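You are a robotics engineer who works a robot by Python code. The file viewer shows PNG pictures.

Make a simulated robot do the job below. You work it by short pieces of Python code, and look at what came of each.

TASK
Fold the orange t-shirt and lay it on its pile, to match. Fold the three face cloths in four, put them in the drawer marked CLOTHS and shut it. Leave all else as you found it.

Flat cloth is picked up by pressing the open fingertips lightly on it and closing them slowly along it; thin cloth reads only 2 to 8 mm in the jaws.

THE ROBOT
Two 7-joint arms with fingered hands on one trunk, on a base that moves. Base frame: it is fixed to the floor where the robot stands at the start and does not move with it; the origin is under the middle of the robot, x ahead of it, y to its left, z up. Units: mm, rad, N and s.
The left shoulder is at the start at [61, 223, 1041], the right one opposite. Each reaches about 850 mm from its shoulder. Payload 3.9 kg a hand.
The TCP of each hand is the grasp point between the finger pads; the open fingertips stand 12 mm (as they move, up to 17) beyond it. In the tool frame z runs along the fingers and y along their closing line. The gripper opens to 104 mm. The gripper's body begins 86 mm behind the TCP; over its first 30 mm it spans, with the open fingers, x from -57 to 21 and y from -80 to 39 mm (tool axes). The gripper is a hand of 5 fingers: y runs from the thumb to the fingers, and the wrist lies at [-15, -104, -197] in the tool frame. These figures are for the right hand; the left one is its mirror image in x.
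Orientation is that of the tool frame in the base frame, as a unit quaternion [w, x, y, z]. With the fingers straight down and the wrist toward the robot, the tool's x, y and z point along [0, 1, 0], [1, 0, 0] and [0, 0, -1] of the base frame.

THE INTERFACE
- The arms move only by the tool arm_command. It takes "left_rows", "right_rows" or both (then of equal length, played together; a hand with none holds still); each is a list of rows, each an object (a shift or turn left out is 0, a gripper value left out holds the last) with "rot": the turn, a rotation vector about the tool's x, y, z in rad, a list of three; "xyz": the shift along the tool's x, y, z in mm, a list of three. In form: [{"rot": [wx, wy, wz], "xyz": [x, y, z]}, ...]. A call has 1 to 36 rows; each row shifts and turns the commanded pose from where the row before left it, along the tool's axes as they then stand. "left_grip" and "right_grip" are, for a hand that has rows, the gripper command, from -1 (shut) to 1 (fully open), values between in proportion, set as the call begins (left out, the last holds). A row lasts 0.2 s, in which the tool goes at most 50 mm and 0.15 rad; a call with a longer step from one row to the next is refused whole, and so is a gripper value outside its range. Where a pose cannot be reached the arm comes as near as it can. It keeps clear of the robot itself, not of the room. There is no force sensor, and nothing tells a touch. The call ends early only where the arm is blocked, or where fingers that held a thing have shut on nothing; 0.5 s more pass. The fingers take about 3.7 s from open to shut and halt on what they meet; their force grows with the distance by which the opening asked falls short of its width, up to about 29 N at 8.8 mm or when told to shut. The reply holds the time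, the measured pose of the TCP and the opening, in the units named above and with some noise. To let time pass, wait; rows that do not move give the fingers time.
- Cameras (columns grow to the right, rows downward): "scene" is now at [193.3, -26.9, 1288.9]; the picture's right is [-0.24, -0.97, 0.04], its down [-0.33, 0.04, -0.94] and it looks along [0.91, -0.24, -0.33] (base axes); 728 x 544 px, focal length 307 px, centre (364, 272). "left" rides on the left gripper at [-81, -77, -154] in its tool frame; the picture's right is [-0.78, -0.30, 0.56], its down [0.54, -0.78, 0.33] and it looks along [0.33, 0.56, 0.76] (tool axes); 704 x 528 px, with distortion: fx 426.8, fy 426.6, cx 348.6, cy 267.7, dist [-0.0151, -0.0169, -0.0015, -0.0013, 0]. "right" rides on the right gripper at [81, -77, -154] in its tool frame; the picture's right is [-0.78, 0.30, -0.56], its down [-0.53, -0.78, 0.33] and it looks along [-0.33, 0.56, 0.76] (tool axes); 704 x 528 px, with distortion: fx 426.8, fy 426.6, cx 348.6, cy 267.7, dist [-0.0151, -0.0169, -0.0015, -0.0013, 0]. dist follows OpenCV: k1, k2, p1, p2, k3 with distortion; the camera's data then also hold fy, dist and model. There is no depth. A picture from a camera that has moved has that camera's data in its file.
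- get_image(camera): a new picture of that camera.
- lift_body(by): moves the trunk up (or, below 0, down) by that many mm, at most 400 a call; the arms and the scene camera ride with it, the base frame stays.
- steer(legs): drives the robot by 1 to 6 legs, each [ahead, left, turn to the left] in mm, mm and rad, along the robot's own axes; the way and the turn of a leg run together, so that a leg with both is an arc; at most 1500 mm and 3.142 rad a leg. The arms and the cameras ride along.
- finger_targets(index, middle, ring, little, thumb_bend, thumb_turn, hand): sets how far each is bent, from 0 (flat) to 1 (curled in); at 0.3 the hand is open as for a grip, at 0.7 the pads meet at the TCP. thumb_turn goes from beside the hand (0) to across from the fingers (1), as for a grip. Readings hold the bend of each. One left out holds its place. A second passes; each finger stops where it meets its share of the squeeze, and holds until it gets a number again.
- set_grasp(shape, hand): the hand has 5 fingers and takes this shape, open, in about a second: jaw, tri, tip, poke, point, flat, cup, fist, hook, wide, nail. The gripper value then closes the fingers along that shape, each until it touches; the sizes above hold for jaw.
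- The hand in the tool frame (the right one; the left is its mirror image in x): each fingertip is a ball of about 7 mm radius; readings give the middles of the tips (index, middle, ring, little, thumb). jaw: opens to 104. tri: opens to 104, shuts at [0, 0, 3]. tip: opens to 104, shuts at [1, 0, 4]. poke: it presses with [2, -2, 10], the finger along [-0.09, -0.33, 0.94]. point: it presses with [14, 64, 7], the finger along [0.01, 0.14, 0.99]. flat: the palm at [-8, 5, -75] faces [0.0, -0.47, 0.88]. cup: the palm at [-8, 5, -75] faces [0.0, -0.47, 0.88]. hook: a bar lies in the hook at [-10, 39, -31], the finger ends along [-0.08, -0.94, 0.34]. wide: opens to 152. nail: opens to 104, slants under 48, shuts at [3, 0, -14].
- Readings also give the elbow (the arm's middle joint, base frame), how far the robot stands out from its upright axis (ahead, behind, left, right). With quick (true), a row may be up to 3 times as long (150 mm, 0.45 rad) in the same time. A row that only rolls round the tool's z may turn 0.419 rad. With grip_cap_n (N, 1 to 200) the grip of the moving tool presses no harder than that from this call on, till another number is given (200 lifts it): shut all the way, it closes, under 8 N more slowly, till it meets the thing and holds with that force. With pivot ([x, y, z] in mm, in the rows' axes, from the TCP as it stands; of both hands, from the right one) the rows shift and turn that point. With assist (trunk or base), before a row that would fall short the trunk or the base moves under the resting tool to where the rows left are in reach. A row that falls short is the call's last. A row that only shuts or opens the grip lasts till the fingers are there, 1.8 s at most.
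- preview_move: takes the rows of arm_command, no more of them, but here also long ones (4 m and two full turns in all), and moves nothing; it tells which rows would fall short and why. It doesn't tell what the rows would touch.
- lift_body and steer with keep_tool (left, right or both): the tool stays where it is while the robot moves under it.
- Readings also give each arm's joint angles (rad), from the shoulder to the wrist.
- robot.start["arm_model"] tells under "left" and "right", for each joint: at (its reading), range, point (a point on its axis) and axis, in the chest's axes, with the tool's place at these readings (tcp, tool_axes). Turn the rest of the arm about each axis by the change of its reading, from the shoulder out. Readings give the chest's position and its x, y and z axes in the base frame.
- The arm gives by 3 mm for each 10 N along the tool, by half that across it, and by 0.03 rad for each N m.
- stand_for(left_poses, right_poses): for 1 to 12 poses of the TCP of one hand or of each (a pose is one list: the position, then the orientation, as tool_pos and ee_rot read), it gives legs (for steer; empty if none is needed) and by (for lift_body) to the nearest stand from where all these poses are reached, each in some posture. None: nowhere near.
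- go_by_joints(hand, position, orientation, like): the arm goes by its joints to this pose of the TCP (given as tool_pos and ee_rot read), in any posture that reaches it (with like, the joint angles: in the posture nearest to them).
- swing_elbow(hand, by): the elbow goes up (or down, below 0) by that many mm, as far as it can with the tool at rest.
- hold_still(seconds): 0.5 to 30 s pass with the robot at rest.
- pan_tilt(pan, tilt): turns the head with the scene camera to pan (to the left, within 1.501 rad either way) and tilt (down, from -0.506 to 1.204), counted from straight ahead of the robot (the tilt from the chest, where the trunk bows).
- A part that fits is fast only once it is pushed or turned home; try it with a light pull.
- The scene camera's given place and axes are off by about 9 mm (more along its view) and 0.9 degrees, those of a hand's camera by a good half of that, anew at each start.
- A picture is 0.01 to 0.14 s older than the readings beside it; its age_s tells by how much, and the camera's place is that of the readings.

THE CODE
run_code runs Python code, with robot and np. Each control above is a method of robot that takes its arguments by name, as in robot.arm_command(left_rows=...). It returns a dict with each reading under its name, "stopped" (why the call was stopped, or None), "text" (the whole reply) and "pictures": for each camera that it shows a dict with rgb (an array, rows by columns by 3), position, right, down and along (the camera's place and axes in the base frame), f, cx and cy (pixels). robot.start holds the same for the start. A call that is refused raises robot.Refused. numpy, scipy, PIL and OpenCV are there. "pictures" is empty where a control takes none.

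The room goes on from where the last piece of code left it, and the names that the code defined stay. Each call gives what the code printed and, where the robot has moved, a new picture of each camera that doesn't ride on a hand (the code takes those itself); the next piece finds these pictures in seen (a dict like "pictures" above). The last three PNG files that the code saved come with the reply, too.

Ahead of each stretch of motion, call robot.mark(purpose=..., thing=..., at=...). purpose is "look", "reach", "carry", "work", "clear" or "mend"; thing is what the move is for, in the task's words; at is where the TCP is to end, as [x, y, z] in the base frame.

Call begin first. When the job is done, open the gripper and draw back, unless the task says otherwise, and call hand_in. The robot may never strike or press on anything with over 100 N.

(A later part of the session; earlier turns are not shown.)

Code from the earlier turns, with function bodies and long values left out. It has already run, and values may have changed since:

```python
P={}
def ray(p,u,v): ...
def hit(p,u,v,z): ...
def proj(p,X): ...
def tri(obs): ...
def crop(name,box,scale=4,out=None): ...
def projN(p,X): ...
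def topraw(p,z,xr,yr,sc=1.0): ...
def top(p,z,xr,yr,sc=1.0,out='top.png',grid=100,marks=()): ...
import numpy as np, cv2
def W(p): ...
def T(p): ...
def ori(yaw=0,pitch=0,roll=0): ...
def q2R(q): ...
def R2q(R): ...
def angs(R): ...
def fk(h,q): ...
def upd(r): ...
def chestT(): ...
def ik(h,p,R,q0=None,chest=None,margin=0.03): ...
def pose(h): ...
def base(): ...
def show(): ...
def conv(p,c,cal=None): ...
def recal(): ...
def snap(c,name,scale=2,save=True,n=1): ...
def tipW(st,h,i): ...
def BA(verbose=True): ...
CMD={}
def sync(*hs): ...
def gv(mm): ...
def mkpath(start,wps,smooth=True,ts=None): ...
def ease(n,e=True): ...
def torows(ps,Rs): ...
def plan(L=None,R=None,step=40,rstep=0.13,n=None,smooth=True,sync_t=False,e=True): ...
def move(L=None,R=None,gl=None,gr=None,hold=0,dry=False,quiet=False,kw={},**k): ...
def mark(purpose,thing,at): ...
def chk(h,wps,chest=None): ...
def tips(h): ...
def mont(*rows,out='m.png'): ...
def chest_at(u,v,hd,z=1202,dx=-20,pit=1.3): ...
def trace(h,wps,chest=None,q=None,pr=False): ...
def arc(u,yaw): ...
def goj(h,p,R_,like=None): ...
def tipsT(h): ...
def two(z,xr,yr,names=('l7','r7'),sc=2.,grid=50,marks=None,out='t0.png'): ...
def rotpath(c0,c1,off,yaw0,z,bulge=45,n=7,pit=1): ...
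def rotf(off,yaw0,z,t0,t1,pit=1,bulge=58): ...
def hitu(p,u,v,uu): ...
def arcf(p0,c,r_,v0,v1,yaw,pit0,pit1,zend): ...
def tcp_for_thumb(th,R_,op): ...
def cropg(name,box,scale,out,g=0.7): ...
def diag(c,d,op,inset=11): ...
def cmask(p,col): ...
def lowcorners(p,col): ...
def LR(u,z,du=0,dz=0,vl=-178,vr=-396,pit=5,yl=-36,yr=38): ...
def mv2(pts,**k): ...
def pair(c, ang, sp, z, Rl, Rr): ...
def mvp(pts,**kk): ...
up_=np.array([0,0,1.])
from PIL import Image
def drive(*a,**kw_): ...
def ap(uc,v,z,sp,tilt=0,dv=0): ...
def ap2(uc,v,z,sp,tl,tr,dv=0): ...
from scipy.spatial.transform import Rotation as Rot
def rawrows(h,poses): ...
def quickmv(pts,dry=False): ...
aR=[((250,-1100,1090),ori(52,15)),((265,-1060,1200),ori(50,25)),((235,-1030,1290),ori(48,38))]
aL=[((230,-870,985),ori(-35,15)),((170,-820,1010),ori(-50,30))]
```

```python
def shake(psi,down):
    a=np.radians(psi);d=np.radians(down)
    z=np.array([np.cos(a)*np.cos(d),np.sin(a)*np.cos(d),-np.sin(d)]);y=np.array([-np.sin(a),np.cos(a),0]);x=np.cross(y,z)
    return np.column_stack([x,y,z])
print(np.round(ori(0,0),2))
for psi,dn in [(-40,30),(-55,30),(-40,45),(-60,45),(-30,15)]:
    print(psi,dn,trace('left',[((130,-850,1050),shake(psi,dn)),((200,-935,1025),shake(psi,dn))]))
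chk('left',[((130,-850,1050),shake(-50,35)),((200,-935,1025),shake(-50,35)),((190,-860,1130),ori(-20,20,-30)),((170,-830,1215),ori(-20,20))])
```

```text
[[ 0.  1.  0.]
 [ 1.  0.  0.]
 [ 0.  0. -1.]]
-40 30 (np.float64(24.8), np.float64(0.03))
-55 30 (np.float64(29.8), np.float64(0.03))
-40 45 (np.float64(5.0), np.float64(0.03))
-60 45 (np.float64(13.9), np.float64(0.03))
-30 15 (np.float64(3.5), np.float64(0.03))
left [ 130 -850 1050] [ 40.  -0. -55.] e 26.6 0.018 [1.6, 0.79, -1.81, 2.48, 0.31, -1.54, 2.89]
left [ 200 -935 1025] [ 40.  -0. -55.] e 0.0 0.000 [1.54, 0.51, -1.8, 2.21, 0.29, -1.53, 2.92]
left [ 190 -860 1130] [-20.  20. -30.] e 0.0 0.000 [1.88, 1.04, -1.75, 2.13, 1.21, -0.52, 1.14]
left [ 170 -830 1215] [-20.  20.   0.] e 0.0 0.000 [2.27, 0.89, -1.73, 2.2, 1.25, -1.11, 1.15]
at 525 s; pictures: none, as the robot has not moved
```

```python
for Bp in [(240,-960,1012),(270,-960,1012)]:
  for psi,dn in [(-45,45),(-55,40),(-55,50),(-70,40),(-70,50),(-85,45)]:
    Rs=shake(psi,dn);b=np.array(Bp,float);h=np.array([np.cos(np.radians(psi)),np.sin(np.radians(psi)),0])
    e=trace('left',[(b-h*80+[0,0,15],Rs),(b+h*15,Rs)])
    q=ik('left',b,Rs)
    print(Bp,psi,dn,np.round(e,2),np.round(q[0],2) if isinstance(q,tuple) else q)
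for pos in [(280,-985,1275),(300,-985,1275),(300,-1020,1275)]:
    for y_,p_ in [(-70,20),(-80,20),(-90,20),(-80,35),(-90,35)]:
        print(pos,y_,p_,np.round(trace('right',[((250,-1020,1285),ori(10,30)),(pos,ori(y_,p_))]),2))
```

```text
(240, -960, 1012) -45 45 [0.  0.1] [ 0.8  0.1 -0.9  1.9 -0.1 -1.8  1.9]
(240, -960, 1012) -55 40 [0.  0.2] [ 0.8  0.3 -0.9  2.   0.  -1.5  2. ]
(240, -960, 1012) -55 50 [0.  0.3] [ 1.   0.3 -1.1  2.   0.2 -1.7  2. ]
(240, -960, 1012) -70 40 [0.  0.3] [ 0.9  0.5 -1.   2.   0.3 -1.2  1.9]
(240, -960, 1012) -70 50 [0.  0.3] [ 1.1  0.5 -1.1  2.   0.5 -1.4  1.9]
(240, -960, 1012) -85 45 [0.  0.5] [ 1.1  0.6 -1.1  1.9  0.7 -1.   1.6]
(270, -960, 1012) -45 45 [0.  0.2] [ 0.9  0.2 -1.   1.9 -0.  -1.7  2. ]
(270, -960, 1012) -55 40 [0.  0.3] [ 0.9  0.3 -1.   1.9  0.1 -1.4  2. ]
(270, -960, 1012) -55 50 [0.  0.4] [ 1.1  0.3 -1.1  1.9  0.3 -1.6  2. ]
(270, -960, 1012) -70 40 [0.  0.4] [ 0.9  0.5 -1.   1.9  0.4 -1.2  1.8]
(270, -960, 1012) -70 50 [0.  0.5] [ 1.1  0.4 -1.1  1.9  0.5 -1.3  1.8]
(270, -960, 1012) -85 45 [0.  0.6] [ 1.1  0.6 -1.1  1.8  0.7 -0.9  1.6]
(280, -985, 1275) -70 20 [0. 0.]
(280, -985, 1275) -80 20 [25.4  0. ]
(280, -985, 1275) -90 20 [50.2  0. ]
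(280, -985, 1275) -80 35 [40.8  0. ]
(280, -985, 1275) -90 35 [71.1  0. ]
(300, -985, 1275) -70 20 [7.5 0. ]
(300, -985, 1275) -80 20 [33.1  0. ]
(300, -985, 1275) -90 20 [58.6  0. ]
(300, -985, 1275) -80 35 [45.4  0. ]
(300, -985, 1275) -90 35 [76.  0.]
(300, -1020, 1275) -70 20 [0. 0.]
(300, -1020, 1275) -80 20 [14.9  0. ]
(300, -1020, 1275) -90 20 [38.7  0. ]
(300, -1020, 1275) -80 35 [24.5  0. ]
(300, -1020, 1275) -90 35 [48.7  0. ]
at 525 s; pictures: none, as the robot has not moved
```

```python
mark('reach','white face cloth: second corner',(215,-965,1015))
aR=[((250,-1020,1285),ori(-10,28)),((265,-1003,1275),ori(-68,20))]
aL=[((172,-830,1028),Rot.from_matrix([ori(-50,30),shake(-65,42)]).mean().as_matrix()),((175,-845,1045),shake(-65,42))]
chk('left',aL);chk('right',aR)
r=move(L=aL,R=aR,dry=True)
```

```text
left [ 172 -830 1028] [ -7.4  22.6 -30.5] e 0.0 0.000 [0.89, 1.09, -1.01, 2.31, 0.54, -0.78, 1.37]
left [ 175 -845 1045] [ 25.  -0. -48.] e 0.0 0.000 [0.78, 0.82, -0.79, 2.38, 0.49, -1.36, 1.93]
right [  250 -1020  1285] [-10.  28.   0.] e 0.0 0.000 [1.88, 0.42, -1.22, 1.81, 0.77, -1.81, 1.27]
right [  265 -1003  1275] [-68.  20.   0.] e 0.0 0.000 [2.31, -0.22, -2.13, 0.86, 1.59, -1.98, 1.82]
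18 rows; every row is in reach
left fingertips at the last pose, as now bent (base frame): [[855.0, -949.0, 1047.0], [851.0, -938.0, 1035.0], [847.0, -925.0, 1025.0], [843.0, -906.0, 1021.0], [797.0, -963.0, 1043.0]]
right fingertips at the last pose, as now bent (base frame): [[906.0, -1122.0, 1272.0], [891.0, -1123.0, 1272.0], [869.0, -1124.0, 1274.0], [855.0, -1127.0, 1287.0], [897.0, -1109.0, 1269.0]]
at 526 s; pictures: scene
```

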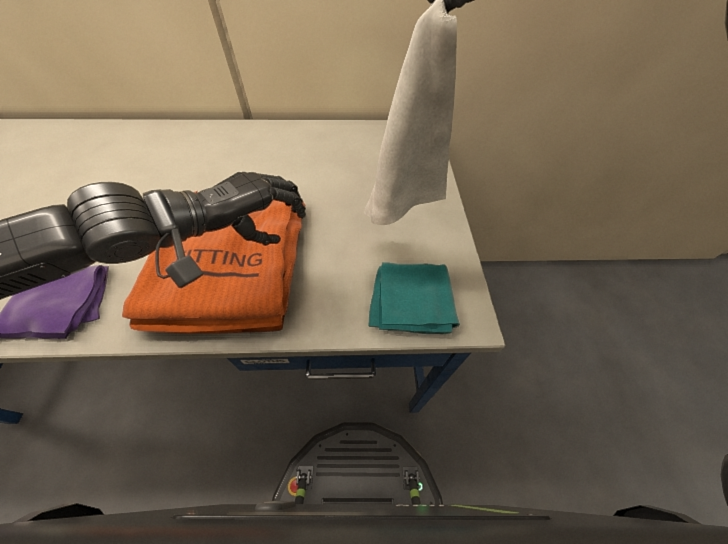

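```python
move(L=aL,R=aR,gl=60)
import time
time.sleep(2.0)
snap('left','l7',save=False);snap('right','r7',save=False);snap('scene','s7',save=True,n=1)
mont(('l7','r7'))
```

```text
left 18 rows [ 174.7 -844.4 1045. ] [ 25.1   0.2 -48.1] err [-0.3  0.6  0. ] open 57.6
right 18 rows [  266.  -1001.7  1274.3] [-68.2  20.1   0.2] err [ 1.   1.3 -0.7] open 0.0
at 534 s; pictures: scene, s7.png, m.png
```

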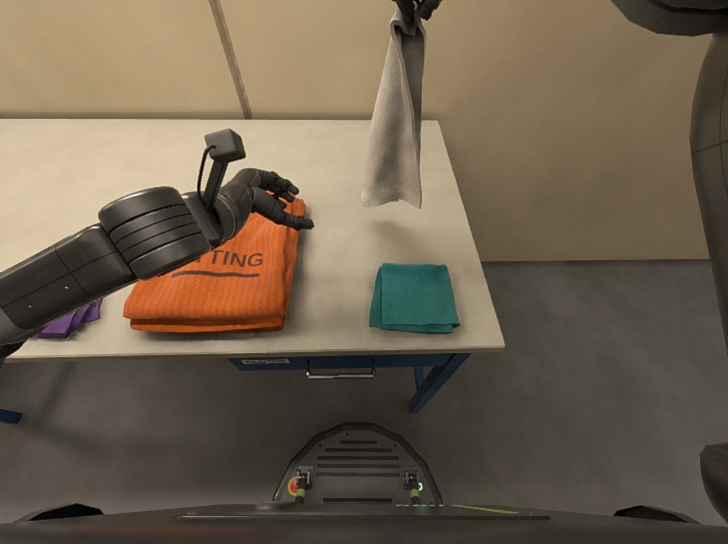

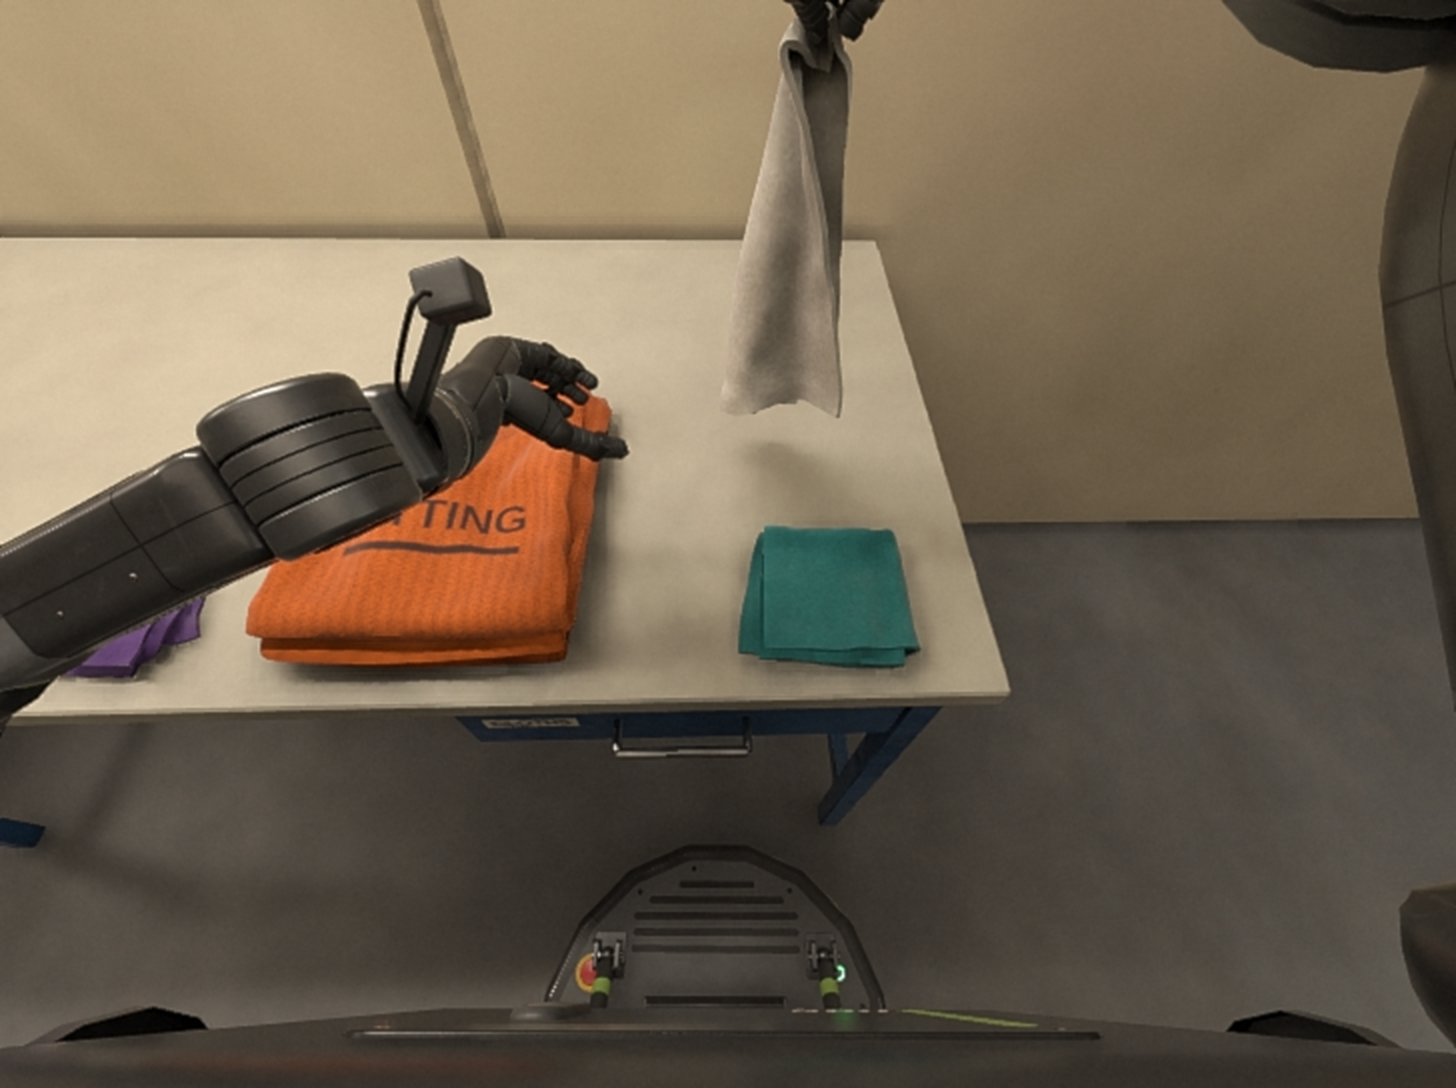

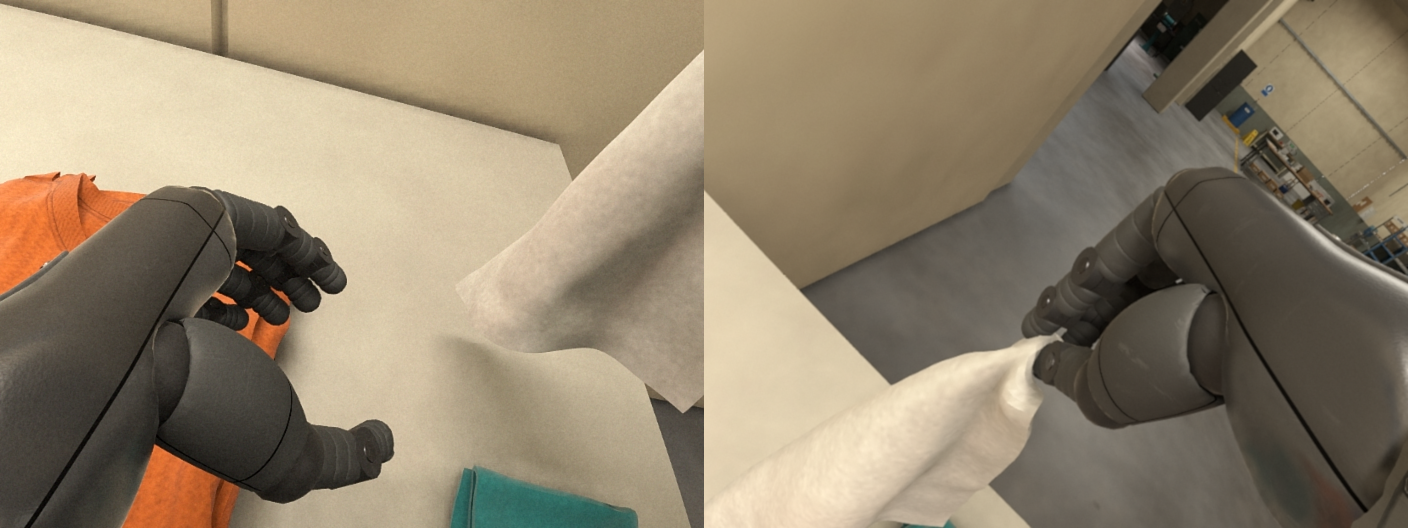

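```python
snap('left','l7',save=False);snap('scene','s7',save=False)
crop('s7',(350,100,440,225),8,'c1.png')
crop('l7',(430,200,704,440),4,'c2.png')
```

```text
at 534 s; pictures: c1.png, c2.png
```

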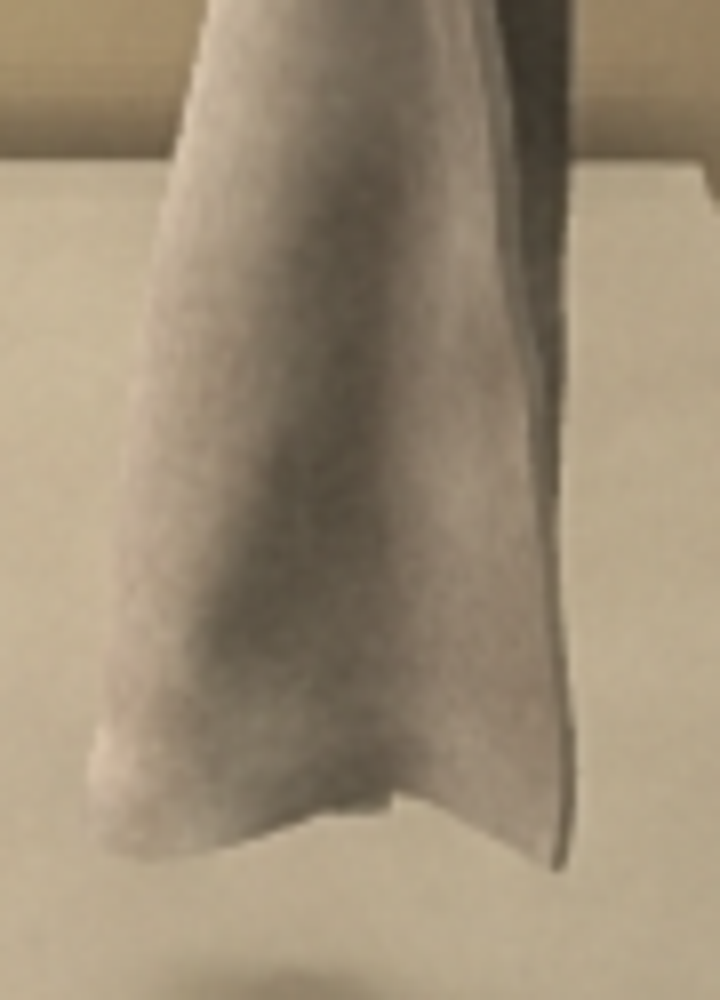

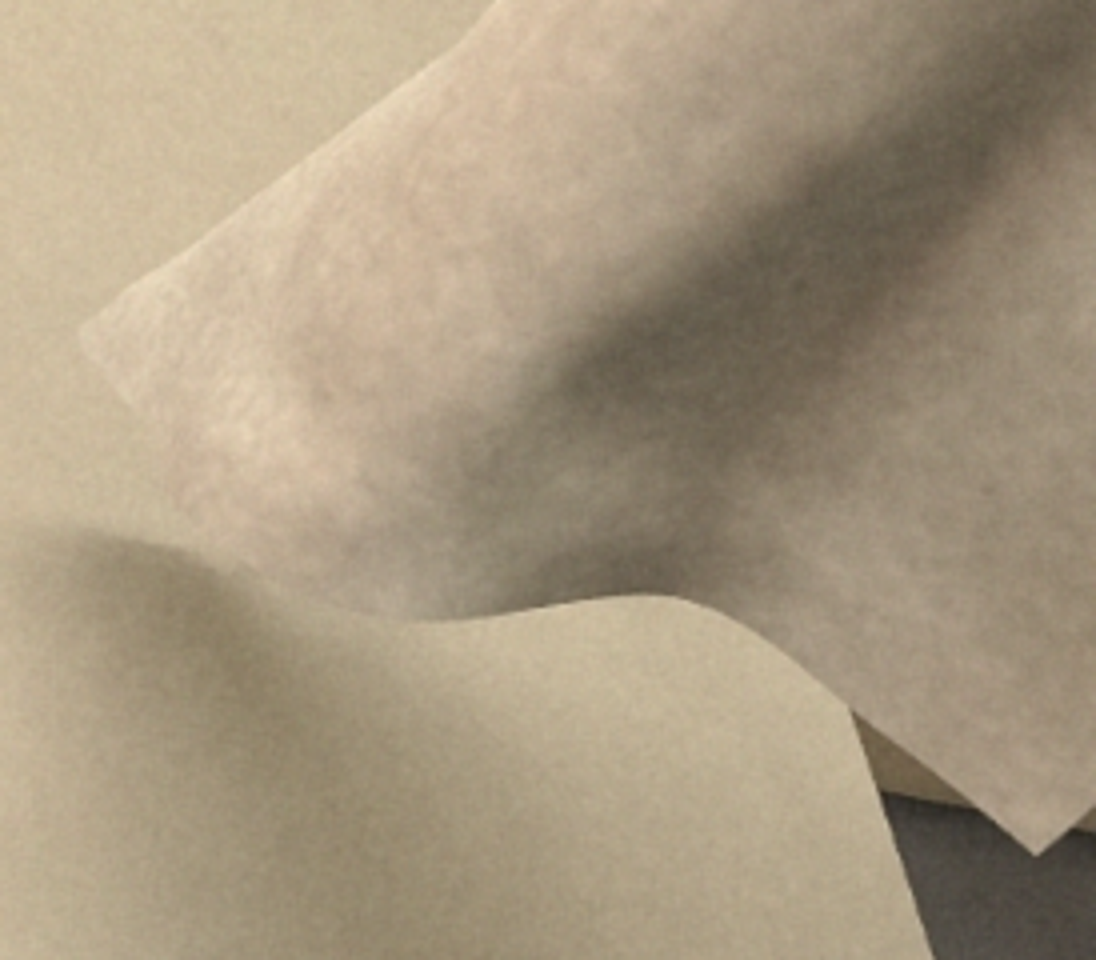

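```python
print(tri([(P['s7'],350+560/8,100+868/8),(P['l7'],430+1037/4,200+856/4)]))
print(tri([(P['s7'],350+395/8,100+793/8),(P['l7'],430+760/4,200+635/4)]))
print(tri([(P['s7'],350+395/8,100+793/8),(P['l7'],430+690/4,200+600/4)]))
ims=[]
for i in range(4):
    time.sleep(0.25);snap('left','x',save=False);ims.append(P['x']['rgb'][330:450,600:704])
Image.fromarray(np.hstack(ims)).resize((104*4*3,360)).save('c1.png')
```

```text
(array([  193.9, -1043.7,  1023.3]), [0.813773237283858, 0.813773237283757])
(array([  223. , -1011.9,  1018.9]), [0.09874417624753469, 0.09874417624740098])
(array([  237.4, -1014.6,  1005.3]), [0.3230934286197911, 0.3230934286195644])
at 534 s; pictures: c1.png
```

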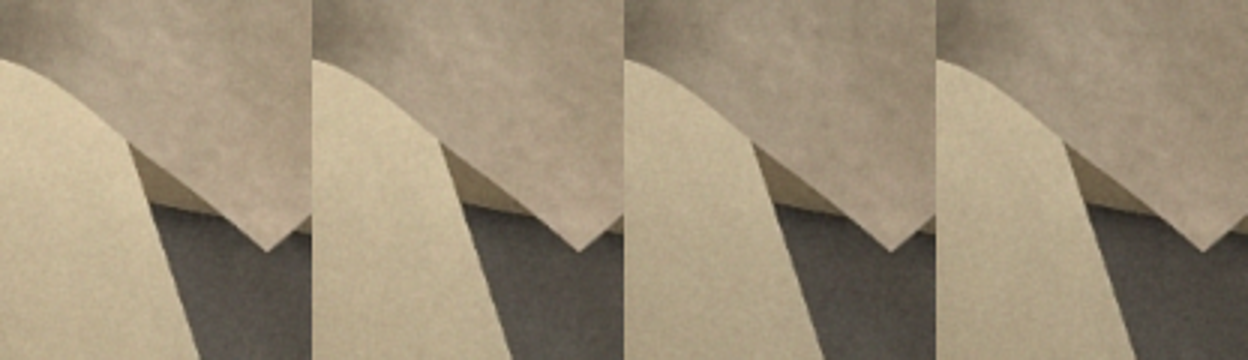

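```python
def pron(psi,down):
    a=np.radians(psi);d=np.radians(down)
    z=np.array([np.cos(a)*np.cos(d),np.sin(a)*np.cos(d),-np.sin(d)]);y=-np.array([-np.sin(a),np.cos(a),0]);x=np.cross(y,z)
    return np.column_stack([x,y,z])
for Bp in [(194,-1044,1023),(194,-960,1023)]:
  for psi,dn in [(10,55),(20,45),(20,60),(35,45),(35,60),(45,55)]:
    Rs=pron(psi,dn);b=np.array(Bp,float);h=np.array([np.cos(np.radians(psi)),np.sin(np.radians(psi)),0])
    e=trace('left',[((150,-900,1050),ori(-30,10)),(b-h*55+[0,0,15],Rs),(b+h*15,Rs)])
    q=ik('left',b,Rs)
    print(Bp,psi,dn,np.round(angs(Rs)),np.round(e,2),np.round(q[0],2))
```

```text
(194, -1044, 1023) 10 55 [-80.  -0.  35.] [0.  0.3] [ 1.5  0.2 -1.5  1.8  0.8 -1.1  0.1]
(194, -1044, 1023) 20 45 [-70.  -0.  45.] [0.  0.3] [ 1.6  0.1 -1.6  1.9  0.6 -1.3  0.4]
(194, -1044, 1023) 20 60 [-70.  -0.  30.] [0.  0.3] [ 1.5  0.2 -1.4  1.8  0.8 -1.2  0.3]
(194, -1044, 1023) 35 45 [-55.   0.  45.] [0.  0.3] [ 1.6  0.  -1.6  1.8  0.6 -1.6  0.6]
(194, -1044, 1023) 35 60 [-55.  -0.  30.] [0.  0.3] [ 1.5  0.1 -1.5  1.8  0.7 -1.4  0.5]
(194, -1044, 1023) 45 55 [-45.   0.  35.] [0.  0.3] [ 1.5 -0.  -1.5  1.7  0.6 -1.6  0.7]
(194, -960, 1023) 10 55 [-80.  -0.  35.] [0.  0.3] [ 1.4  0.5 -1.4  2.   0.8 -1.1  0. ]
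(194, -960, 1023) 20 45 [-70.  -0.  45.] [0.  0.3] [ 1.5  0.4 -1.6  2.1  0.6 -1.3  0.4]
(194, -960, 1023) 20 60 [-70.  -0.  30.] [0.  0.3] [ 1.4  0.5 -1.4  2.   0.8 -1.2  0.2]
(194, -960, 1023) 35 45 [-55.   0.  45.] [0.  0.3] [ 1.5  0.3 -1.6  2.   0.5 -1.6  0.6]
(194, -960, 1023) 35 60 [-55.  -0.  30.] [0.  0.3] [ 1.5  0.3 -1.4  2.   0.7 -1.4  0.5]
(194, -960, 1023) 45 55 [-45.   0.  35.] [0.  0.3] [ 1.5  0.2 -1.5  1.9  0.6 -1.6  0.7]
at 534 s; pictures: none, as the robot has not moved
```

```python
B=np.array([194,-1044,1023.]);Rs=pron(38,43);h=np.array([np.cos(np.radians(42)),np.sin(np.radians(42)),0])
tg=B+h*14+up_*17
aL=[((135,-930,1055),ori(-15,5,-5)),((122,-1040,1055),ori(-42,0,32)),(tg-h*50+[0,0,8],Rs)]
chk('left',aL+[(tg,Rs)])
r=move(L=aL,dry=True)
move(L=aL,gl=46)
snap('left','l7',save=False);snap('scene','s7',save=False)
mont(('l7','s7')) if False else None
crop('l7',(0,0,704,528),1.6,'c2.png');crop('s7',(300,100,480,280),5,'c1.png')
```

```text
left [ 135 -930 1055] [-15.   5.  -5.] e 0.0 0.000 [1.36, 0.48, -1.19, 2.19, 0.85, -1.67, 1.29]
left [  122 -1040  1055] [-42.   0.  32.] e 0.0 0.000 [1.62, -0.03, -1.5, 1.87, 0.8, -1.79, 0.89]
left [  167.2 -1068.1  1048. ] [-52.  -0.  47.] e 0.0 0.000 [1.68, -0.11, -1.66, 1.74, 0.66, -1.64, 0.69]
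left [  204.4 -1034.6  1040. ] [-52.  -0.  47.] e 0.0 0.000 [1.67, 0.01, -1.69, 1.75, 0.63, -1.55, 0.65]
18 rows; every row is in reach
left fingertips at the last pose, as now bent (base frame): [[809.0, -1204.0, 1042.0], [819.0, -1198.0, 1054.0], [827.0, -1194.0, 1070.0], [828.0, -1195.0, 1089.0], [773.0, -1138.0, 1047.0]]
left 18 rows [  167.1 -1068.1  1048.6] [-51.8   0.2  47. ] err [-0.1 -0.   0.6] open 46.2
at 539 s; pictures: scene, c2.png, c1.png
```

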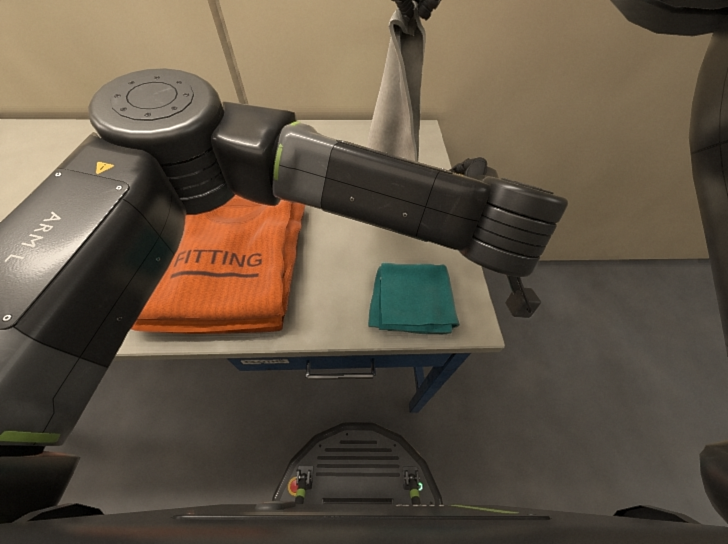

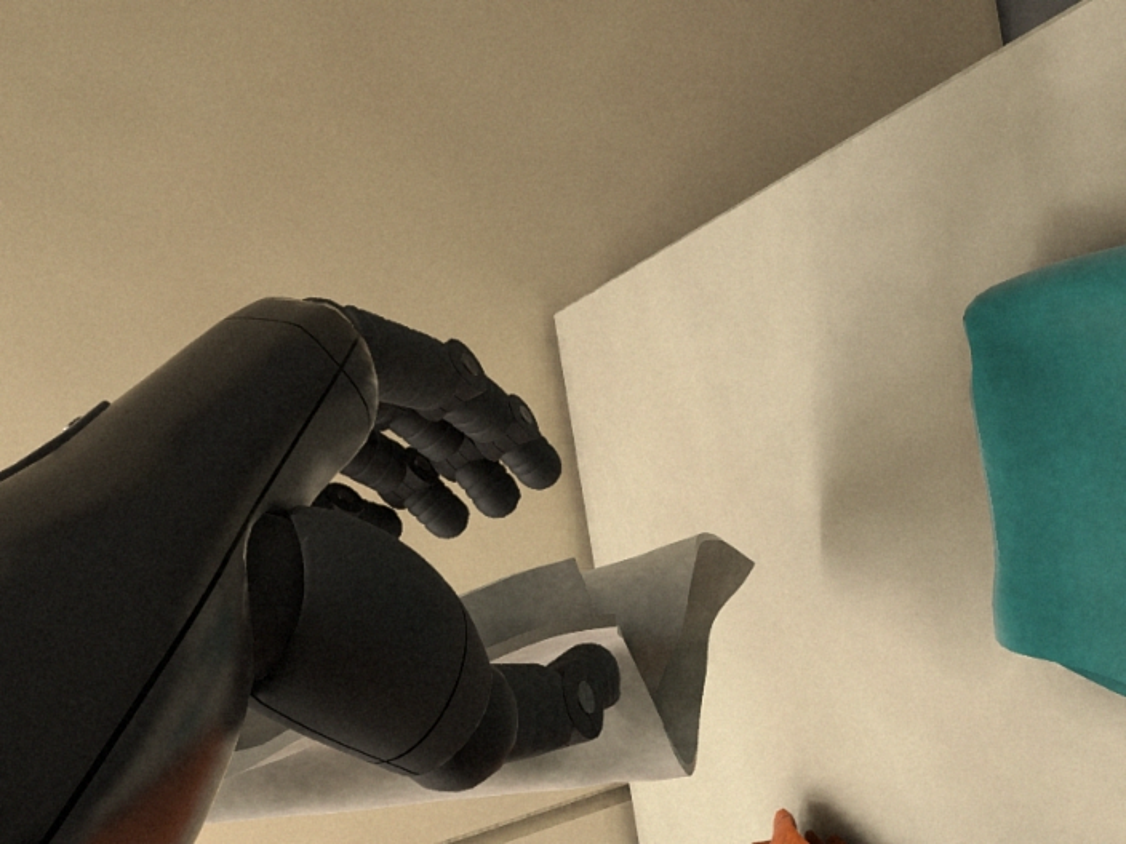

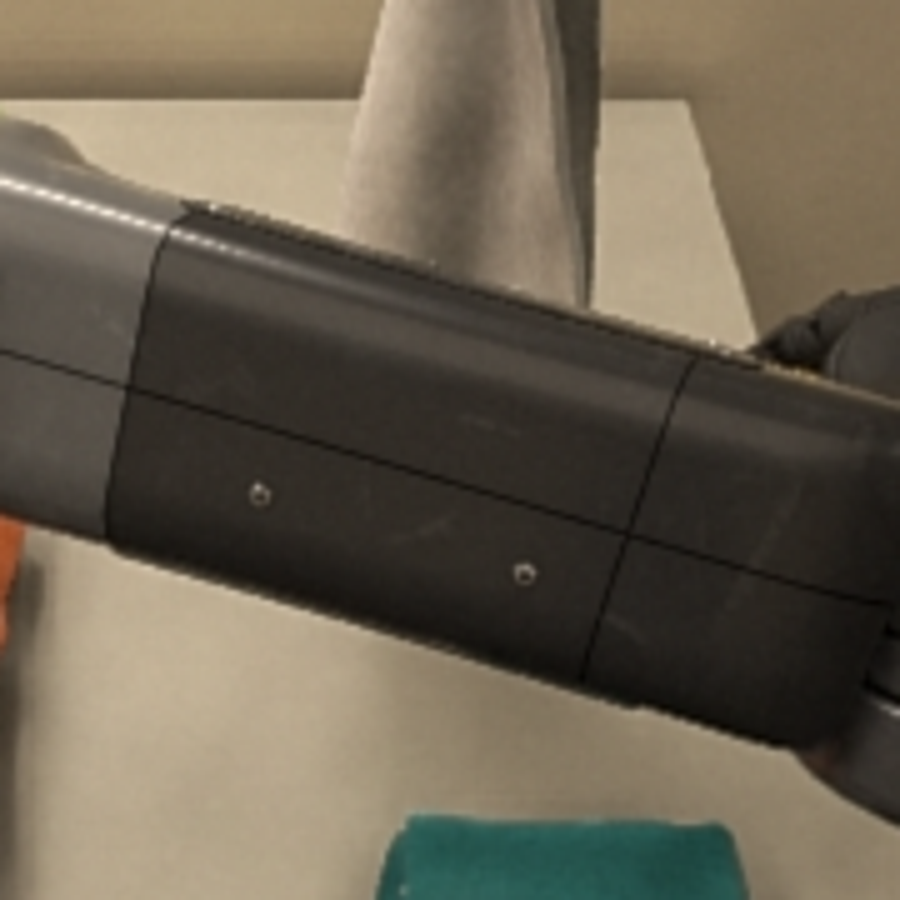

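```python
print(hit(P['l7'],386.3,392.5,1023))
b2=hit(P['l7'],386.3,392.5,1023)
assert np.linalg.norm(b2-B)<12
move(L=[(tg,Rs)],step=15)
snap('left','l8',save=False)
move(L=[(tg,Rs)],gl=0,n=6,e=False,hold=3)
snap('left','l7',save=False)
mont(('l8','l7'))
```

```text
[  193. -1036.  1023.]
left 5 rows [  204.2 -1033.8  1041.2] [-51.8   0.2  47. ] err [-0.2  0.8  1.2] open 46.2
left 9 rows [  204.1 -1034.1  1041.1] [-51.8   0.2  47. ] err [-0.3  0.5  1.1] open 0.0
at 545 s; pictures: scene, m.png
```

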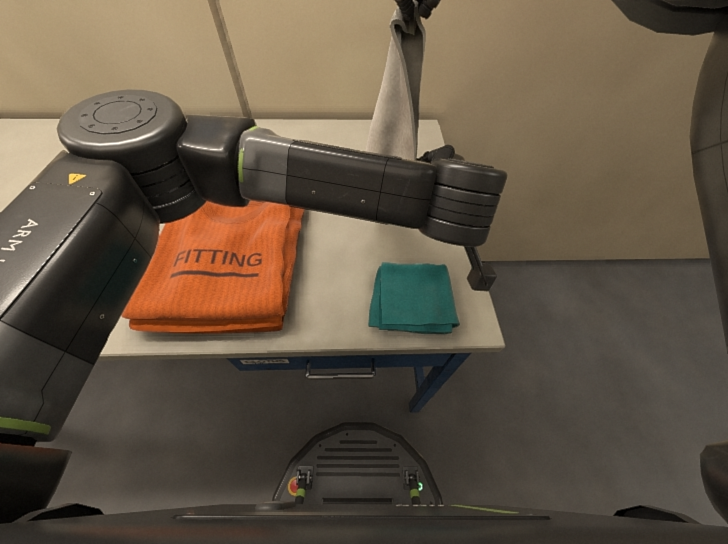

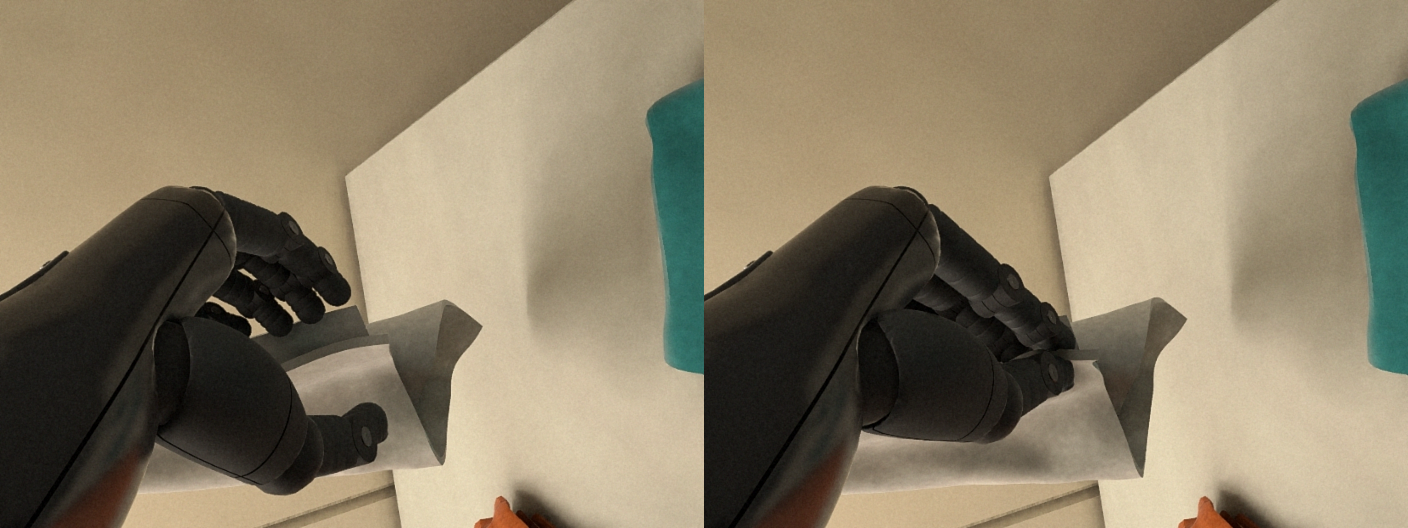

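```python
mark('carry','white face cloth',(170,-823,1225))
aL=[((168,-965,1090),ori(-68,5,27)),((162,-875,1165),ori(-88,12,8)),((170,-823,1225),ori(-100,22))]
aR=[((248,-1022,1277),ori(-28,22)),((208,-1048,1258),ori(16,24)),((170,-1057,1225),ori(58,25))]
chk('left',aL);chk('right',aR)
r=move(L=aL,R=aR,dry=True)
move(L=aL,R=aR)
time.sleep(1.0)
snap('left','l7',save=False);snap('right','r7',save=False);snap('scene','s7',save=False)
mont(('l7','r7'))
crop('s7',(190,20,520,330),3.5,'c1.png')
```

```text
left [ 168 -965 1090] [-68.   5.  27.] e 0.0 0.000 [1.57, 0.48, -1.33, 2.07, 0.97, -1.27, 0.33]
left [ 162 -875 1165] [-88.  12.   8.] e 0.0 0.000 [1.41, 0.69, -0.87, 1.81, 1.8, -1.33, -0.44]
left [ 170 -823 1225] [-100.   22.    0.] e 0.0 0.000 [1.44, 0.64, -0.71, 1.44, 2.14, -1.62, -0.73]
right [  248 -1022  1277] [-28.  22.  -0.] e 0.0 0.000 [2.49, 0.23, -2.0, 1.62, 1.41, -1.52, 1.7]
right [  208 -1048  1258] [16. 24.  0.] e 0.0 0.000 [2.46, 0.77, -1.93, 2.03, 1.29, -0.95, 1.17]
right [  170 -1057  1225] [58. 25. -0.] e 0.0 0.000 [1.99, 1.04, -1.54, 1.93, 2.02, -0.77, -0.13]
19 rows; every row is in reach
left fingertips at the last pose, as now bent (base frame): [[815.0, -931.0, 1222.0], [834.0, -934.0, 1220.0], [849.0, -937.0, 1225.0], [865.0, -937.0, 1236.0], [824.0, -922.0, 1219.0]]
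right fingertips at the last pose, as now bent (base frame): [[793.0, -1152.0, 1223.0], [809.0, -1164.0, 1223.0], [817.0, -1179.0, 1225.0], [827.0, -1190.0, 1237.0], [794.0, -1168.0, 1219.0]]
left 19 rows [ 167.3 -825.  1224.6] [-101.1   22.3   -0.1] err [-2.7 -2.  -0.4] open 0.0
right 19 rows [  170.9 -1054.6  1226.3] [57.8 25.7 -0.2] err [0.9 2.4 1.3] open 0.0
at 551 s; pictures: scene, m.png, c1.png
```

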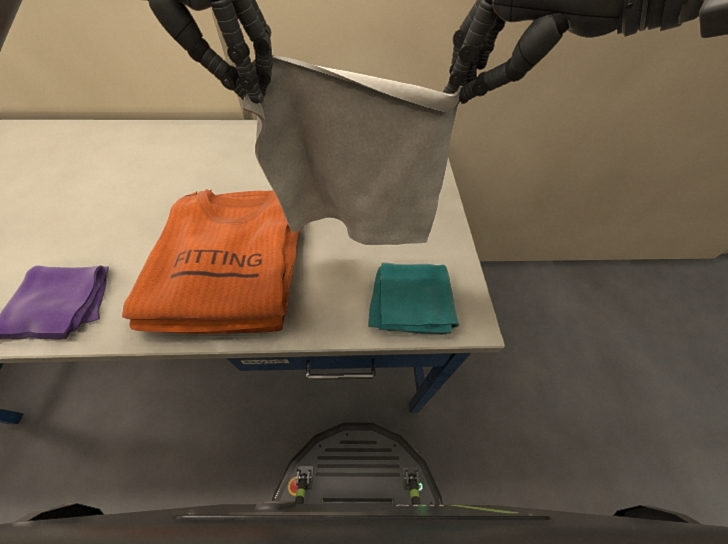

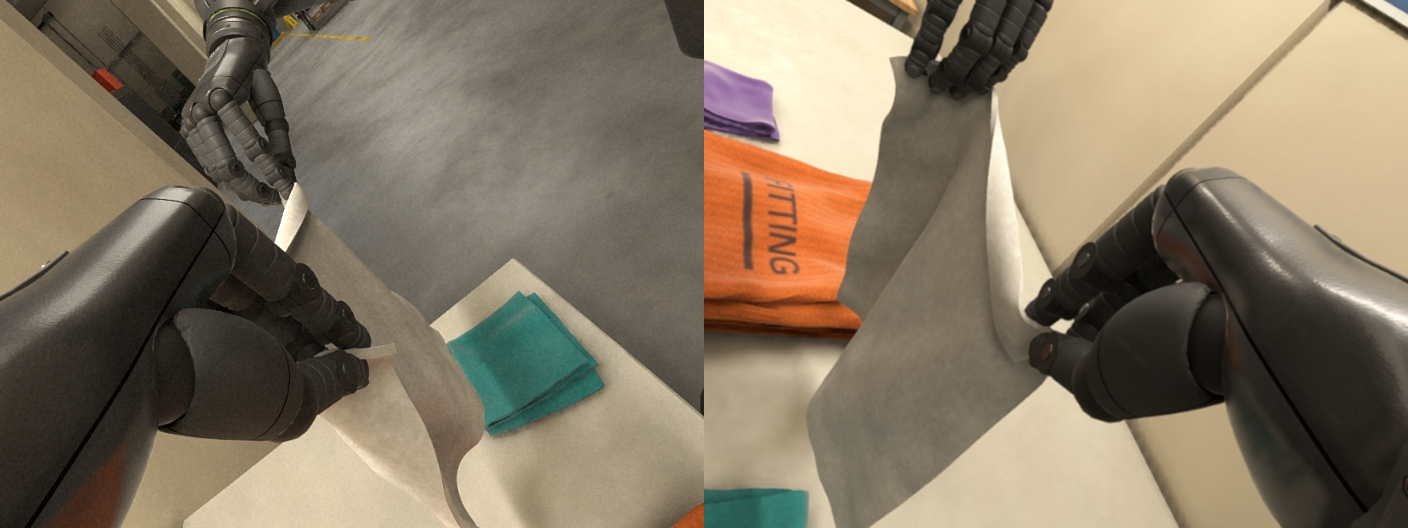

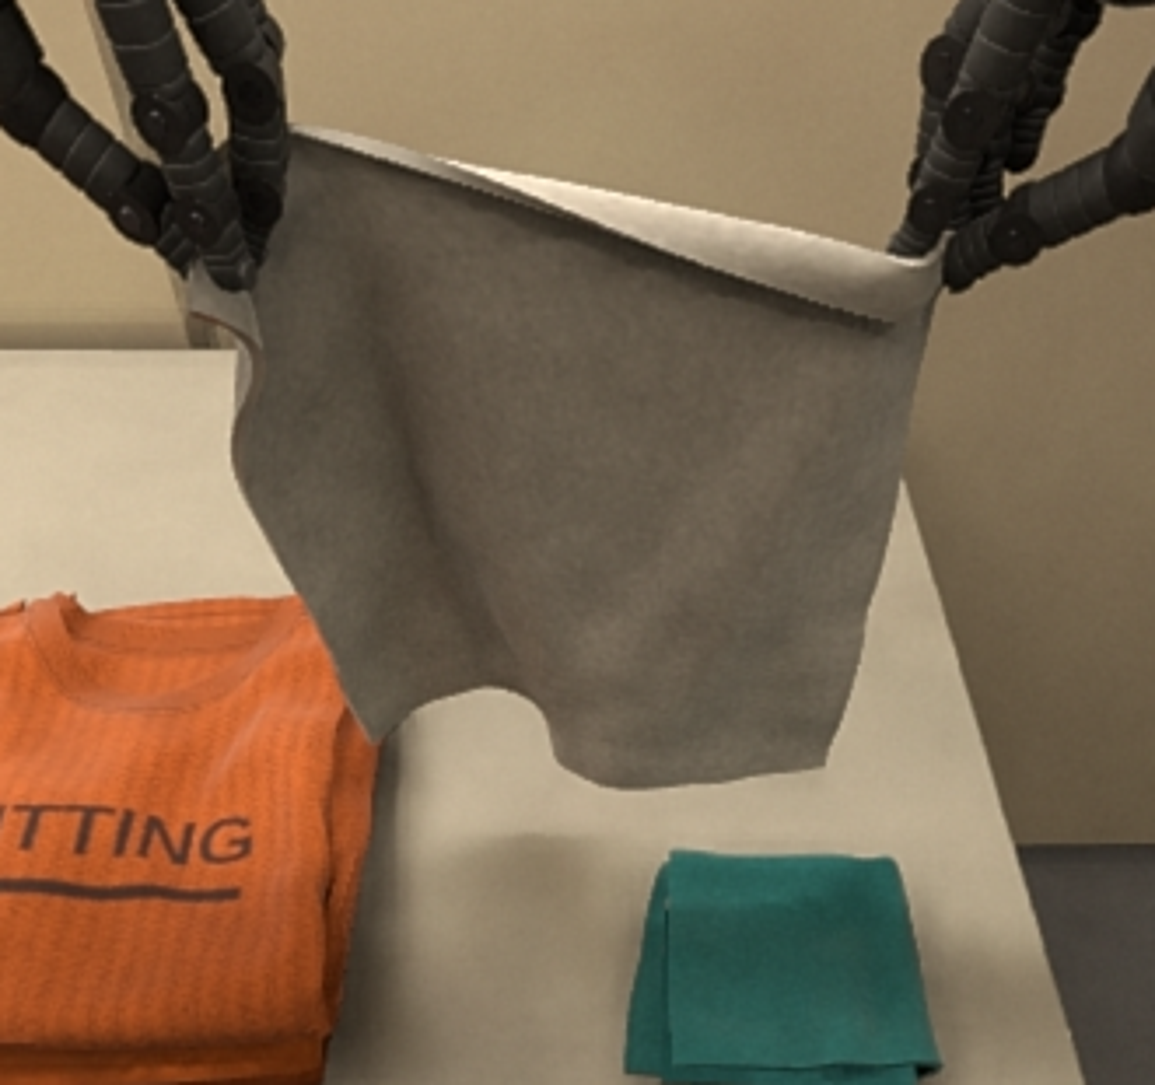

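```python
print(hitu(P['s7'],190+378/3.5,20+742/3.5,200),hitu(P['s7'],190+827/3.5,20+765/3.5,200))
drive(-268,-70,0)
show()
time.sleep(1)
snap('scene','s7',save=False)
crop('s7',(190,20,520,330),3.5,'c1.png')
c=(CMD['left'][0]+CMD['right'][0])/2;print(c)
```

```text
[ 200.  -829.3  959.8] [  200.  -1073.    939.7]
base [-273.2  -73.1   -0.1] None
left [ 170.    45.8 1224.6] [-99.7  22.3  -0.2] open 0.0 q [1.53, 0.72, -0.9, 1.44, 2.28, -1.53, -0.81] elb [   3.3  350.6 1197. ]
right [ 179.8 -184.  1225.9] [59.3 25.7 -0.2] open 0.0 q [2.01, 1.04, -1.56, 1.95, 2.01, -0.74, -0.11] elb [ -85.2 -570.8 1276. ]
base [-273.2  -73.1   -0.1] chest [-292.1  -77.1 1201.9] pitch 1.3 trunk [-316.0, 75.0] t 558.1 None
[ 174.9  -69.1 1225.2]
at 559 s; pictures: scene, c1.png
```

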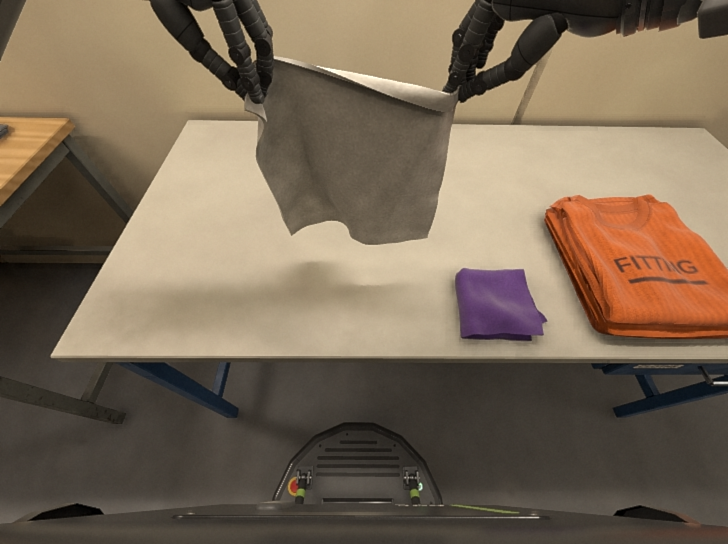

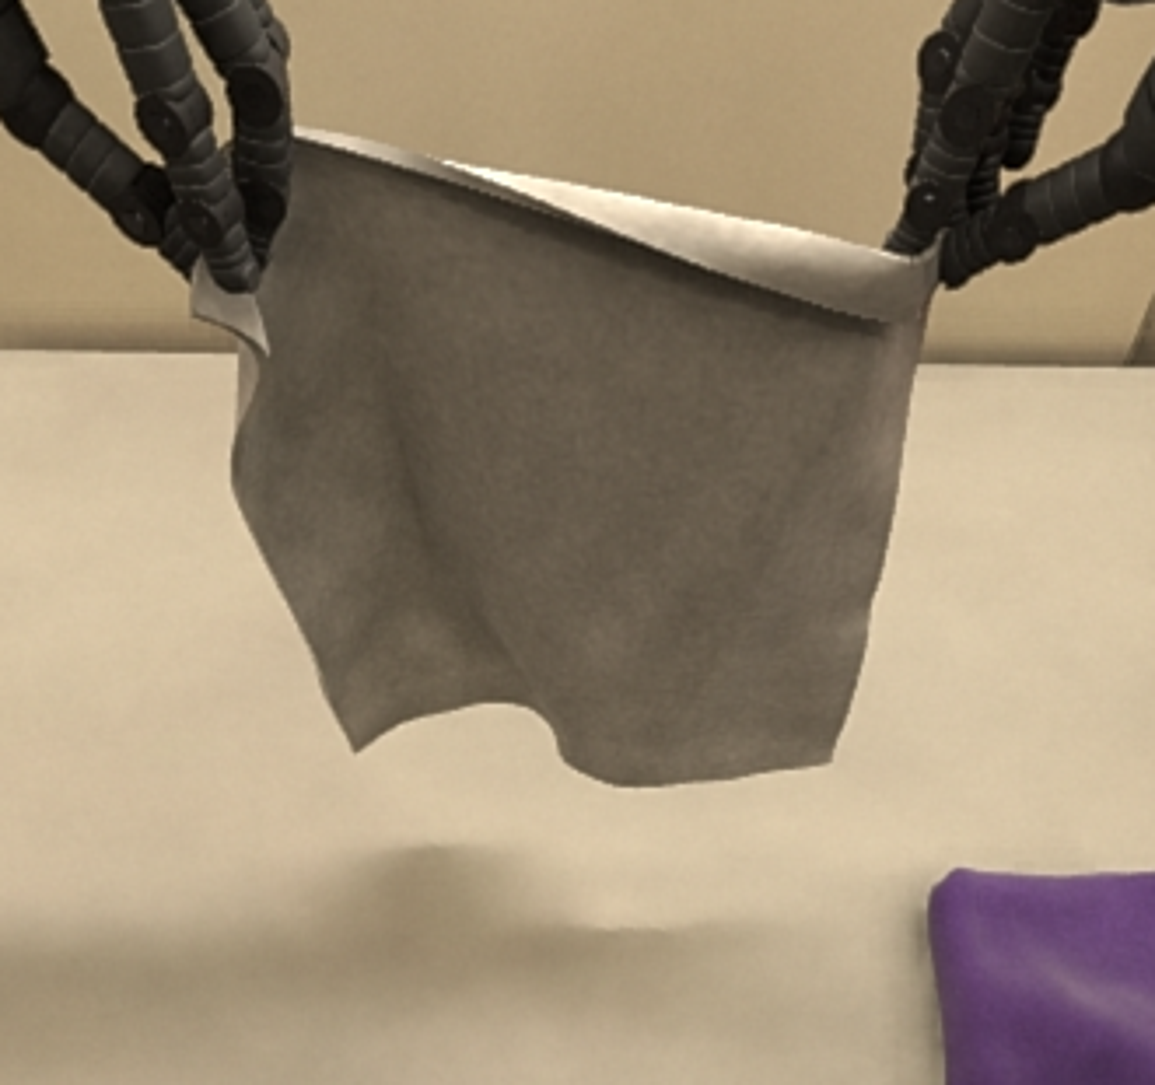

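```python
mark('work','white face cloth: spread it flat',(300,48,868))
pre=[pair((110,-70),-90,233,1195,ori(-118,22),ori(62,22)),pair((52,-70),-90,238,1165,ori(-135,20),ori(66,20))]
lay=[pair((70,-70),-90,238,1122,ori(-133,17),ori(66,17)),pair((190,-70),-90,236,990,ori(-118,10),ori(66,12)),pair((303,-70),-90,230,870,ori(-90,4),ori(66,6))]
chk('left',[p[0] for p in pre+lay]);chk('right',[p[1] for p in pre+lay])
r=mvp(pre+lay,dry=True,step=45)
```

```text
left [ 110.    46.5 1195. ] [-118.   22.    0.] e 0.0 0.000 [1.44, 0.71, -0.88, 1.54, 2.4, -1.67, -0.95]
left [  52.   49. 1165.] [-135.   20.    0.] e 0.0 0.000 [1.38, 0.7, -0.89, 1.69, 2.47, -1.78, -1.04]
left [  70.   49. 1122.] [-133.   17.    0.] e 0.0 0.000 [1.32, 0.7, -0.93, 1.68, 2.36, -1.76, -1.11]
left [190.  48. 990.] [-118.   10.    0.] e 0.0 0.000 [1.25, 0.6, -1.08, 1.31, 2.03, -1.62, -1.35]
left [303.  45. 870.] [-90.   4.   0.] e 0.0 0.000 [1.19, 0.4, -1.17, 0.85, 1.84, -1.27, -1.32]
right [ 110.  -186.5 1195. ] [62. 22.  0.] e 0.0 0.000 [2.03, 1.16, -1.58, 2.17, 1.98, -0.76, -0.04]
right [  52. -189. 1165.] [66. 20.  0.] e 0.0 0.000 [2.02, 1.26, -1.58, 2.35, 1.98, -0.76, -0.04]
right [  70. -189. 1122.] [66. 17.  0.] e 0.0 0.000 [1.95, 1.22, -1.66, 2.33, 1.88, -0.73, -0.06]
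right [ 190. -188.  990.] [66. 12. -0.] e 0.0 0.000 [1.64, 0.95, -1.76, 1.89, 1.84, -0.6, -0.38]
right [ 303. -185.  870.] [66.  6.  0.] e 0.0 0.000 [1.36, 0.59, -1.65, 1.22, 2.0, -0.7, -0.81]
16 rows; every row is in reach
left fingertips at the last pose, as now bent (base frame): [[1054.0, -86.0, 867.0], [1073.0, -85.0, 866.0], [1088.0, -87.0, 869.0], [1100.0, -91.0, 882.0], [1061.0, -75.0, 867.0]]
right fingertips at the last pose, as now bent (base frame): [[1030.0, -299.0, 866.0], [1045.0, -314.0, 867.0], [1056.0, -325.0, 871.0], [1070.0, -332.0, 883.0], [1030.0, -314.0, 868.0]]
at 559 s; pictures: scene
```

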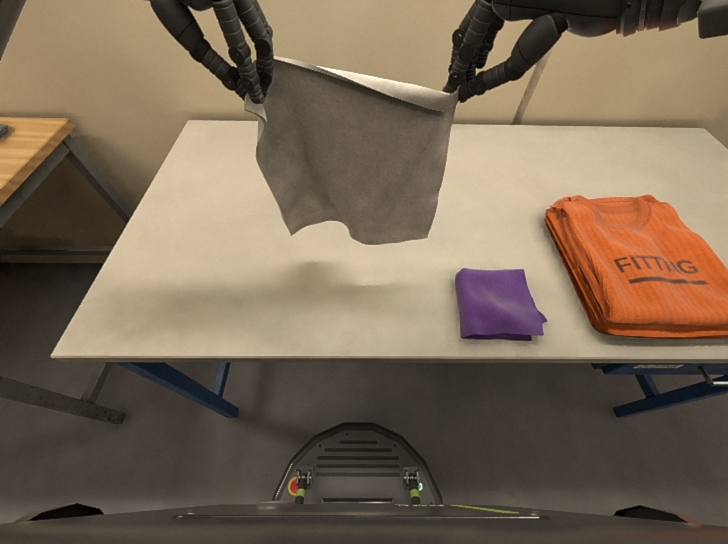

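```python
mvp(pre,step=35)
time.sleep(0.8)
snap('scene','s7',save=False);snap('left','l7',save=False);snap('right','r7',save=False)
mont(('l7','r7'))
crop('s7',(160,100,560,400),3,'c1.png')
```

```text
left 6 rows [  51.9   49.3 1165.3] [-135.2   19.9    0.1] err [-0.1  0.3  0.3] open 0.0
right 6 rows [  52.  -188.  1165.8] [65.8 20.3  0. ] err [0.  1.  0.8] open 0.0
at 563 s; pictures: scene, m.png, c1.png
```

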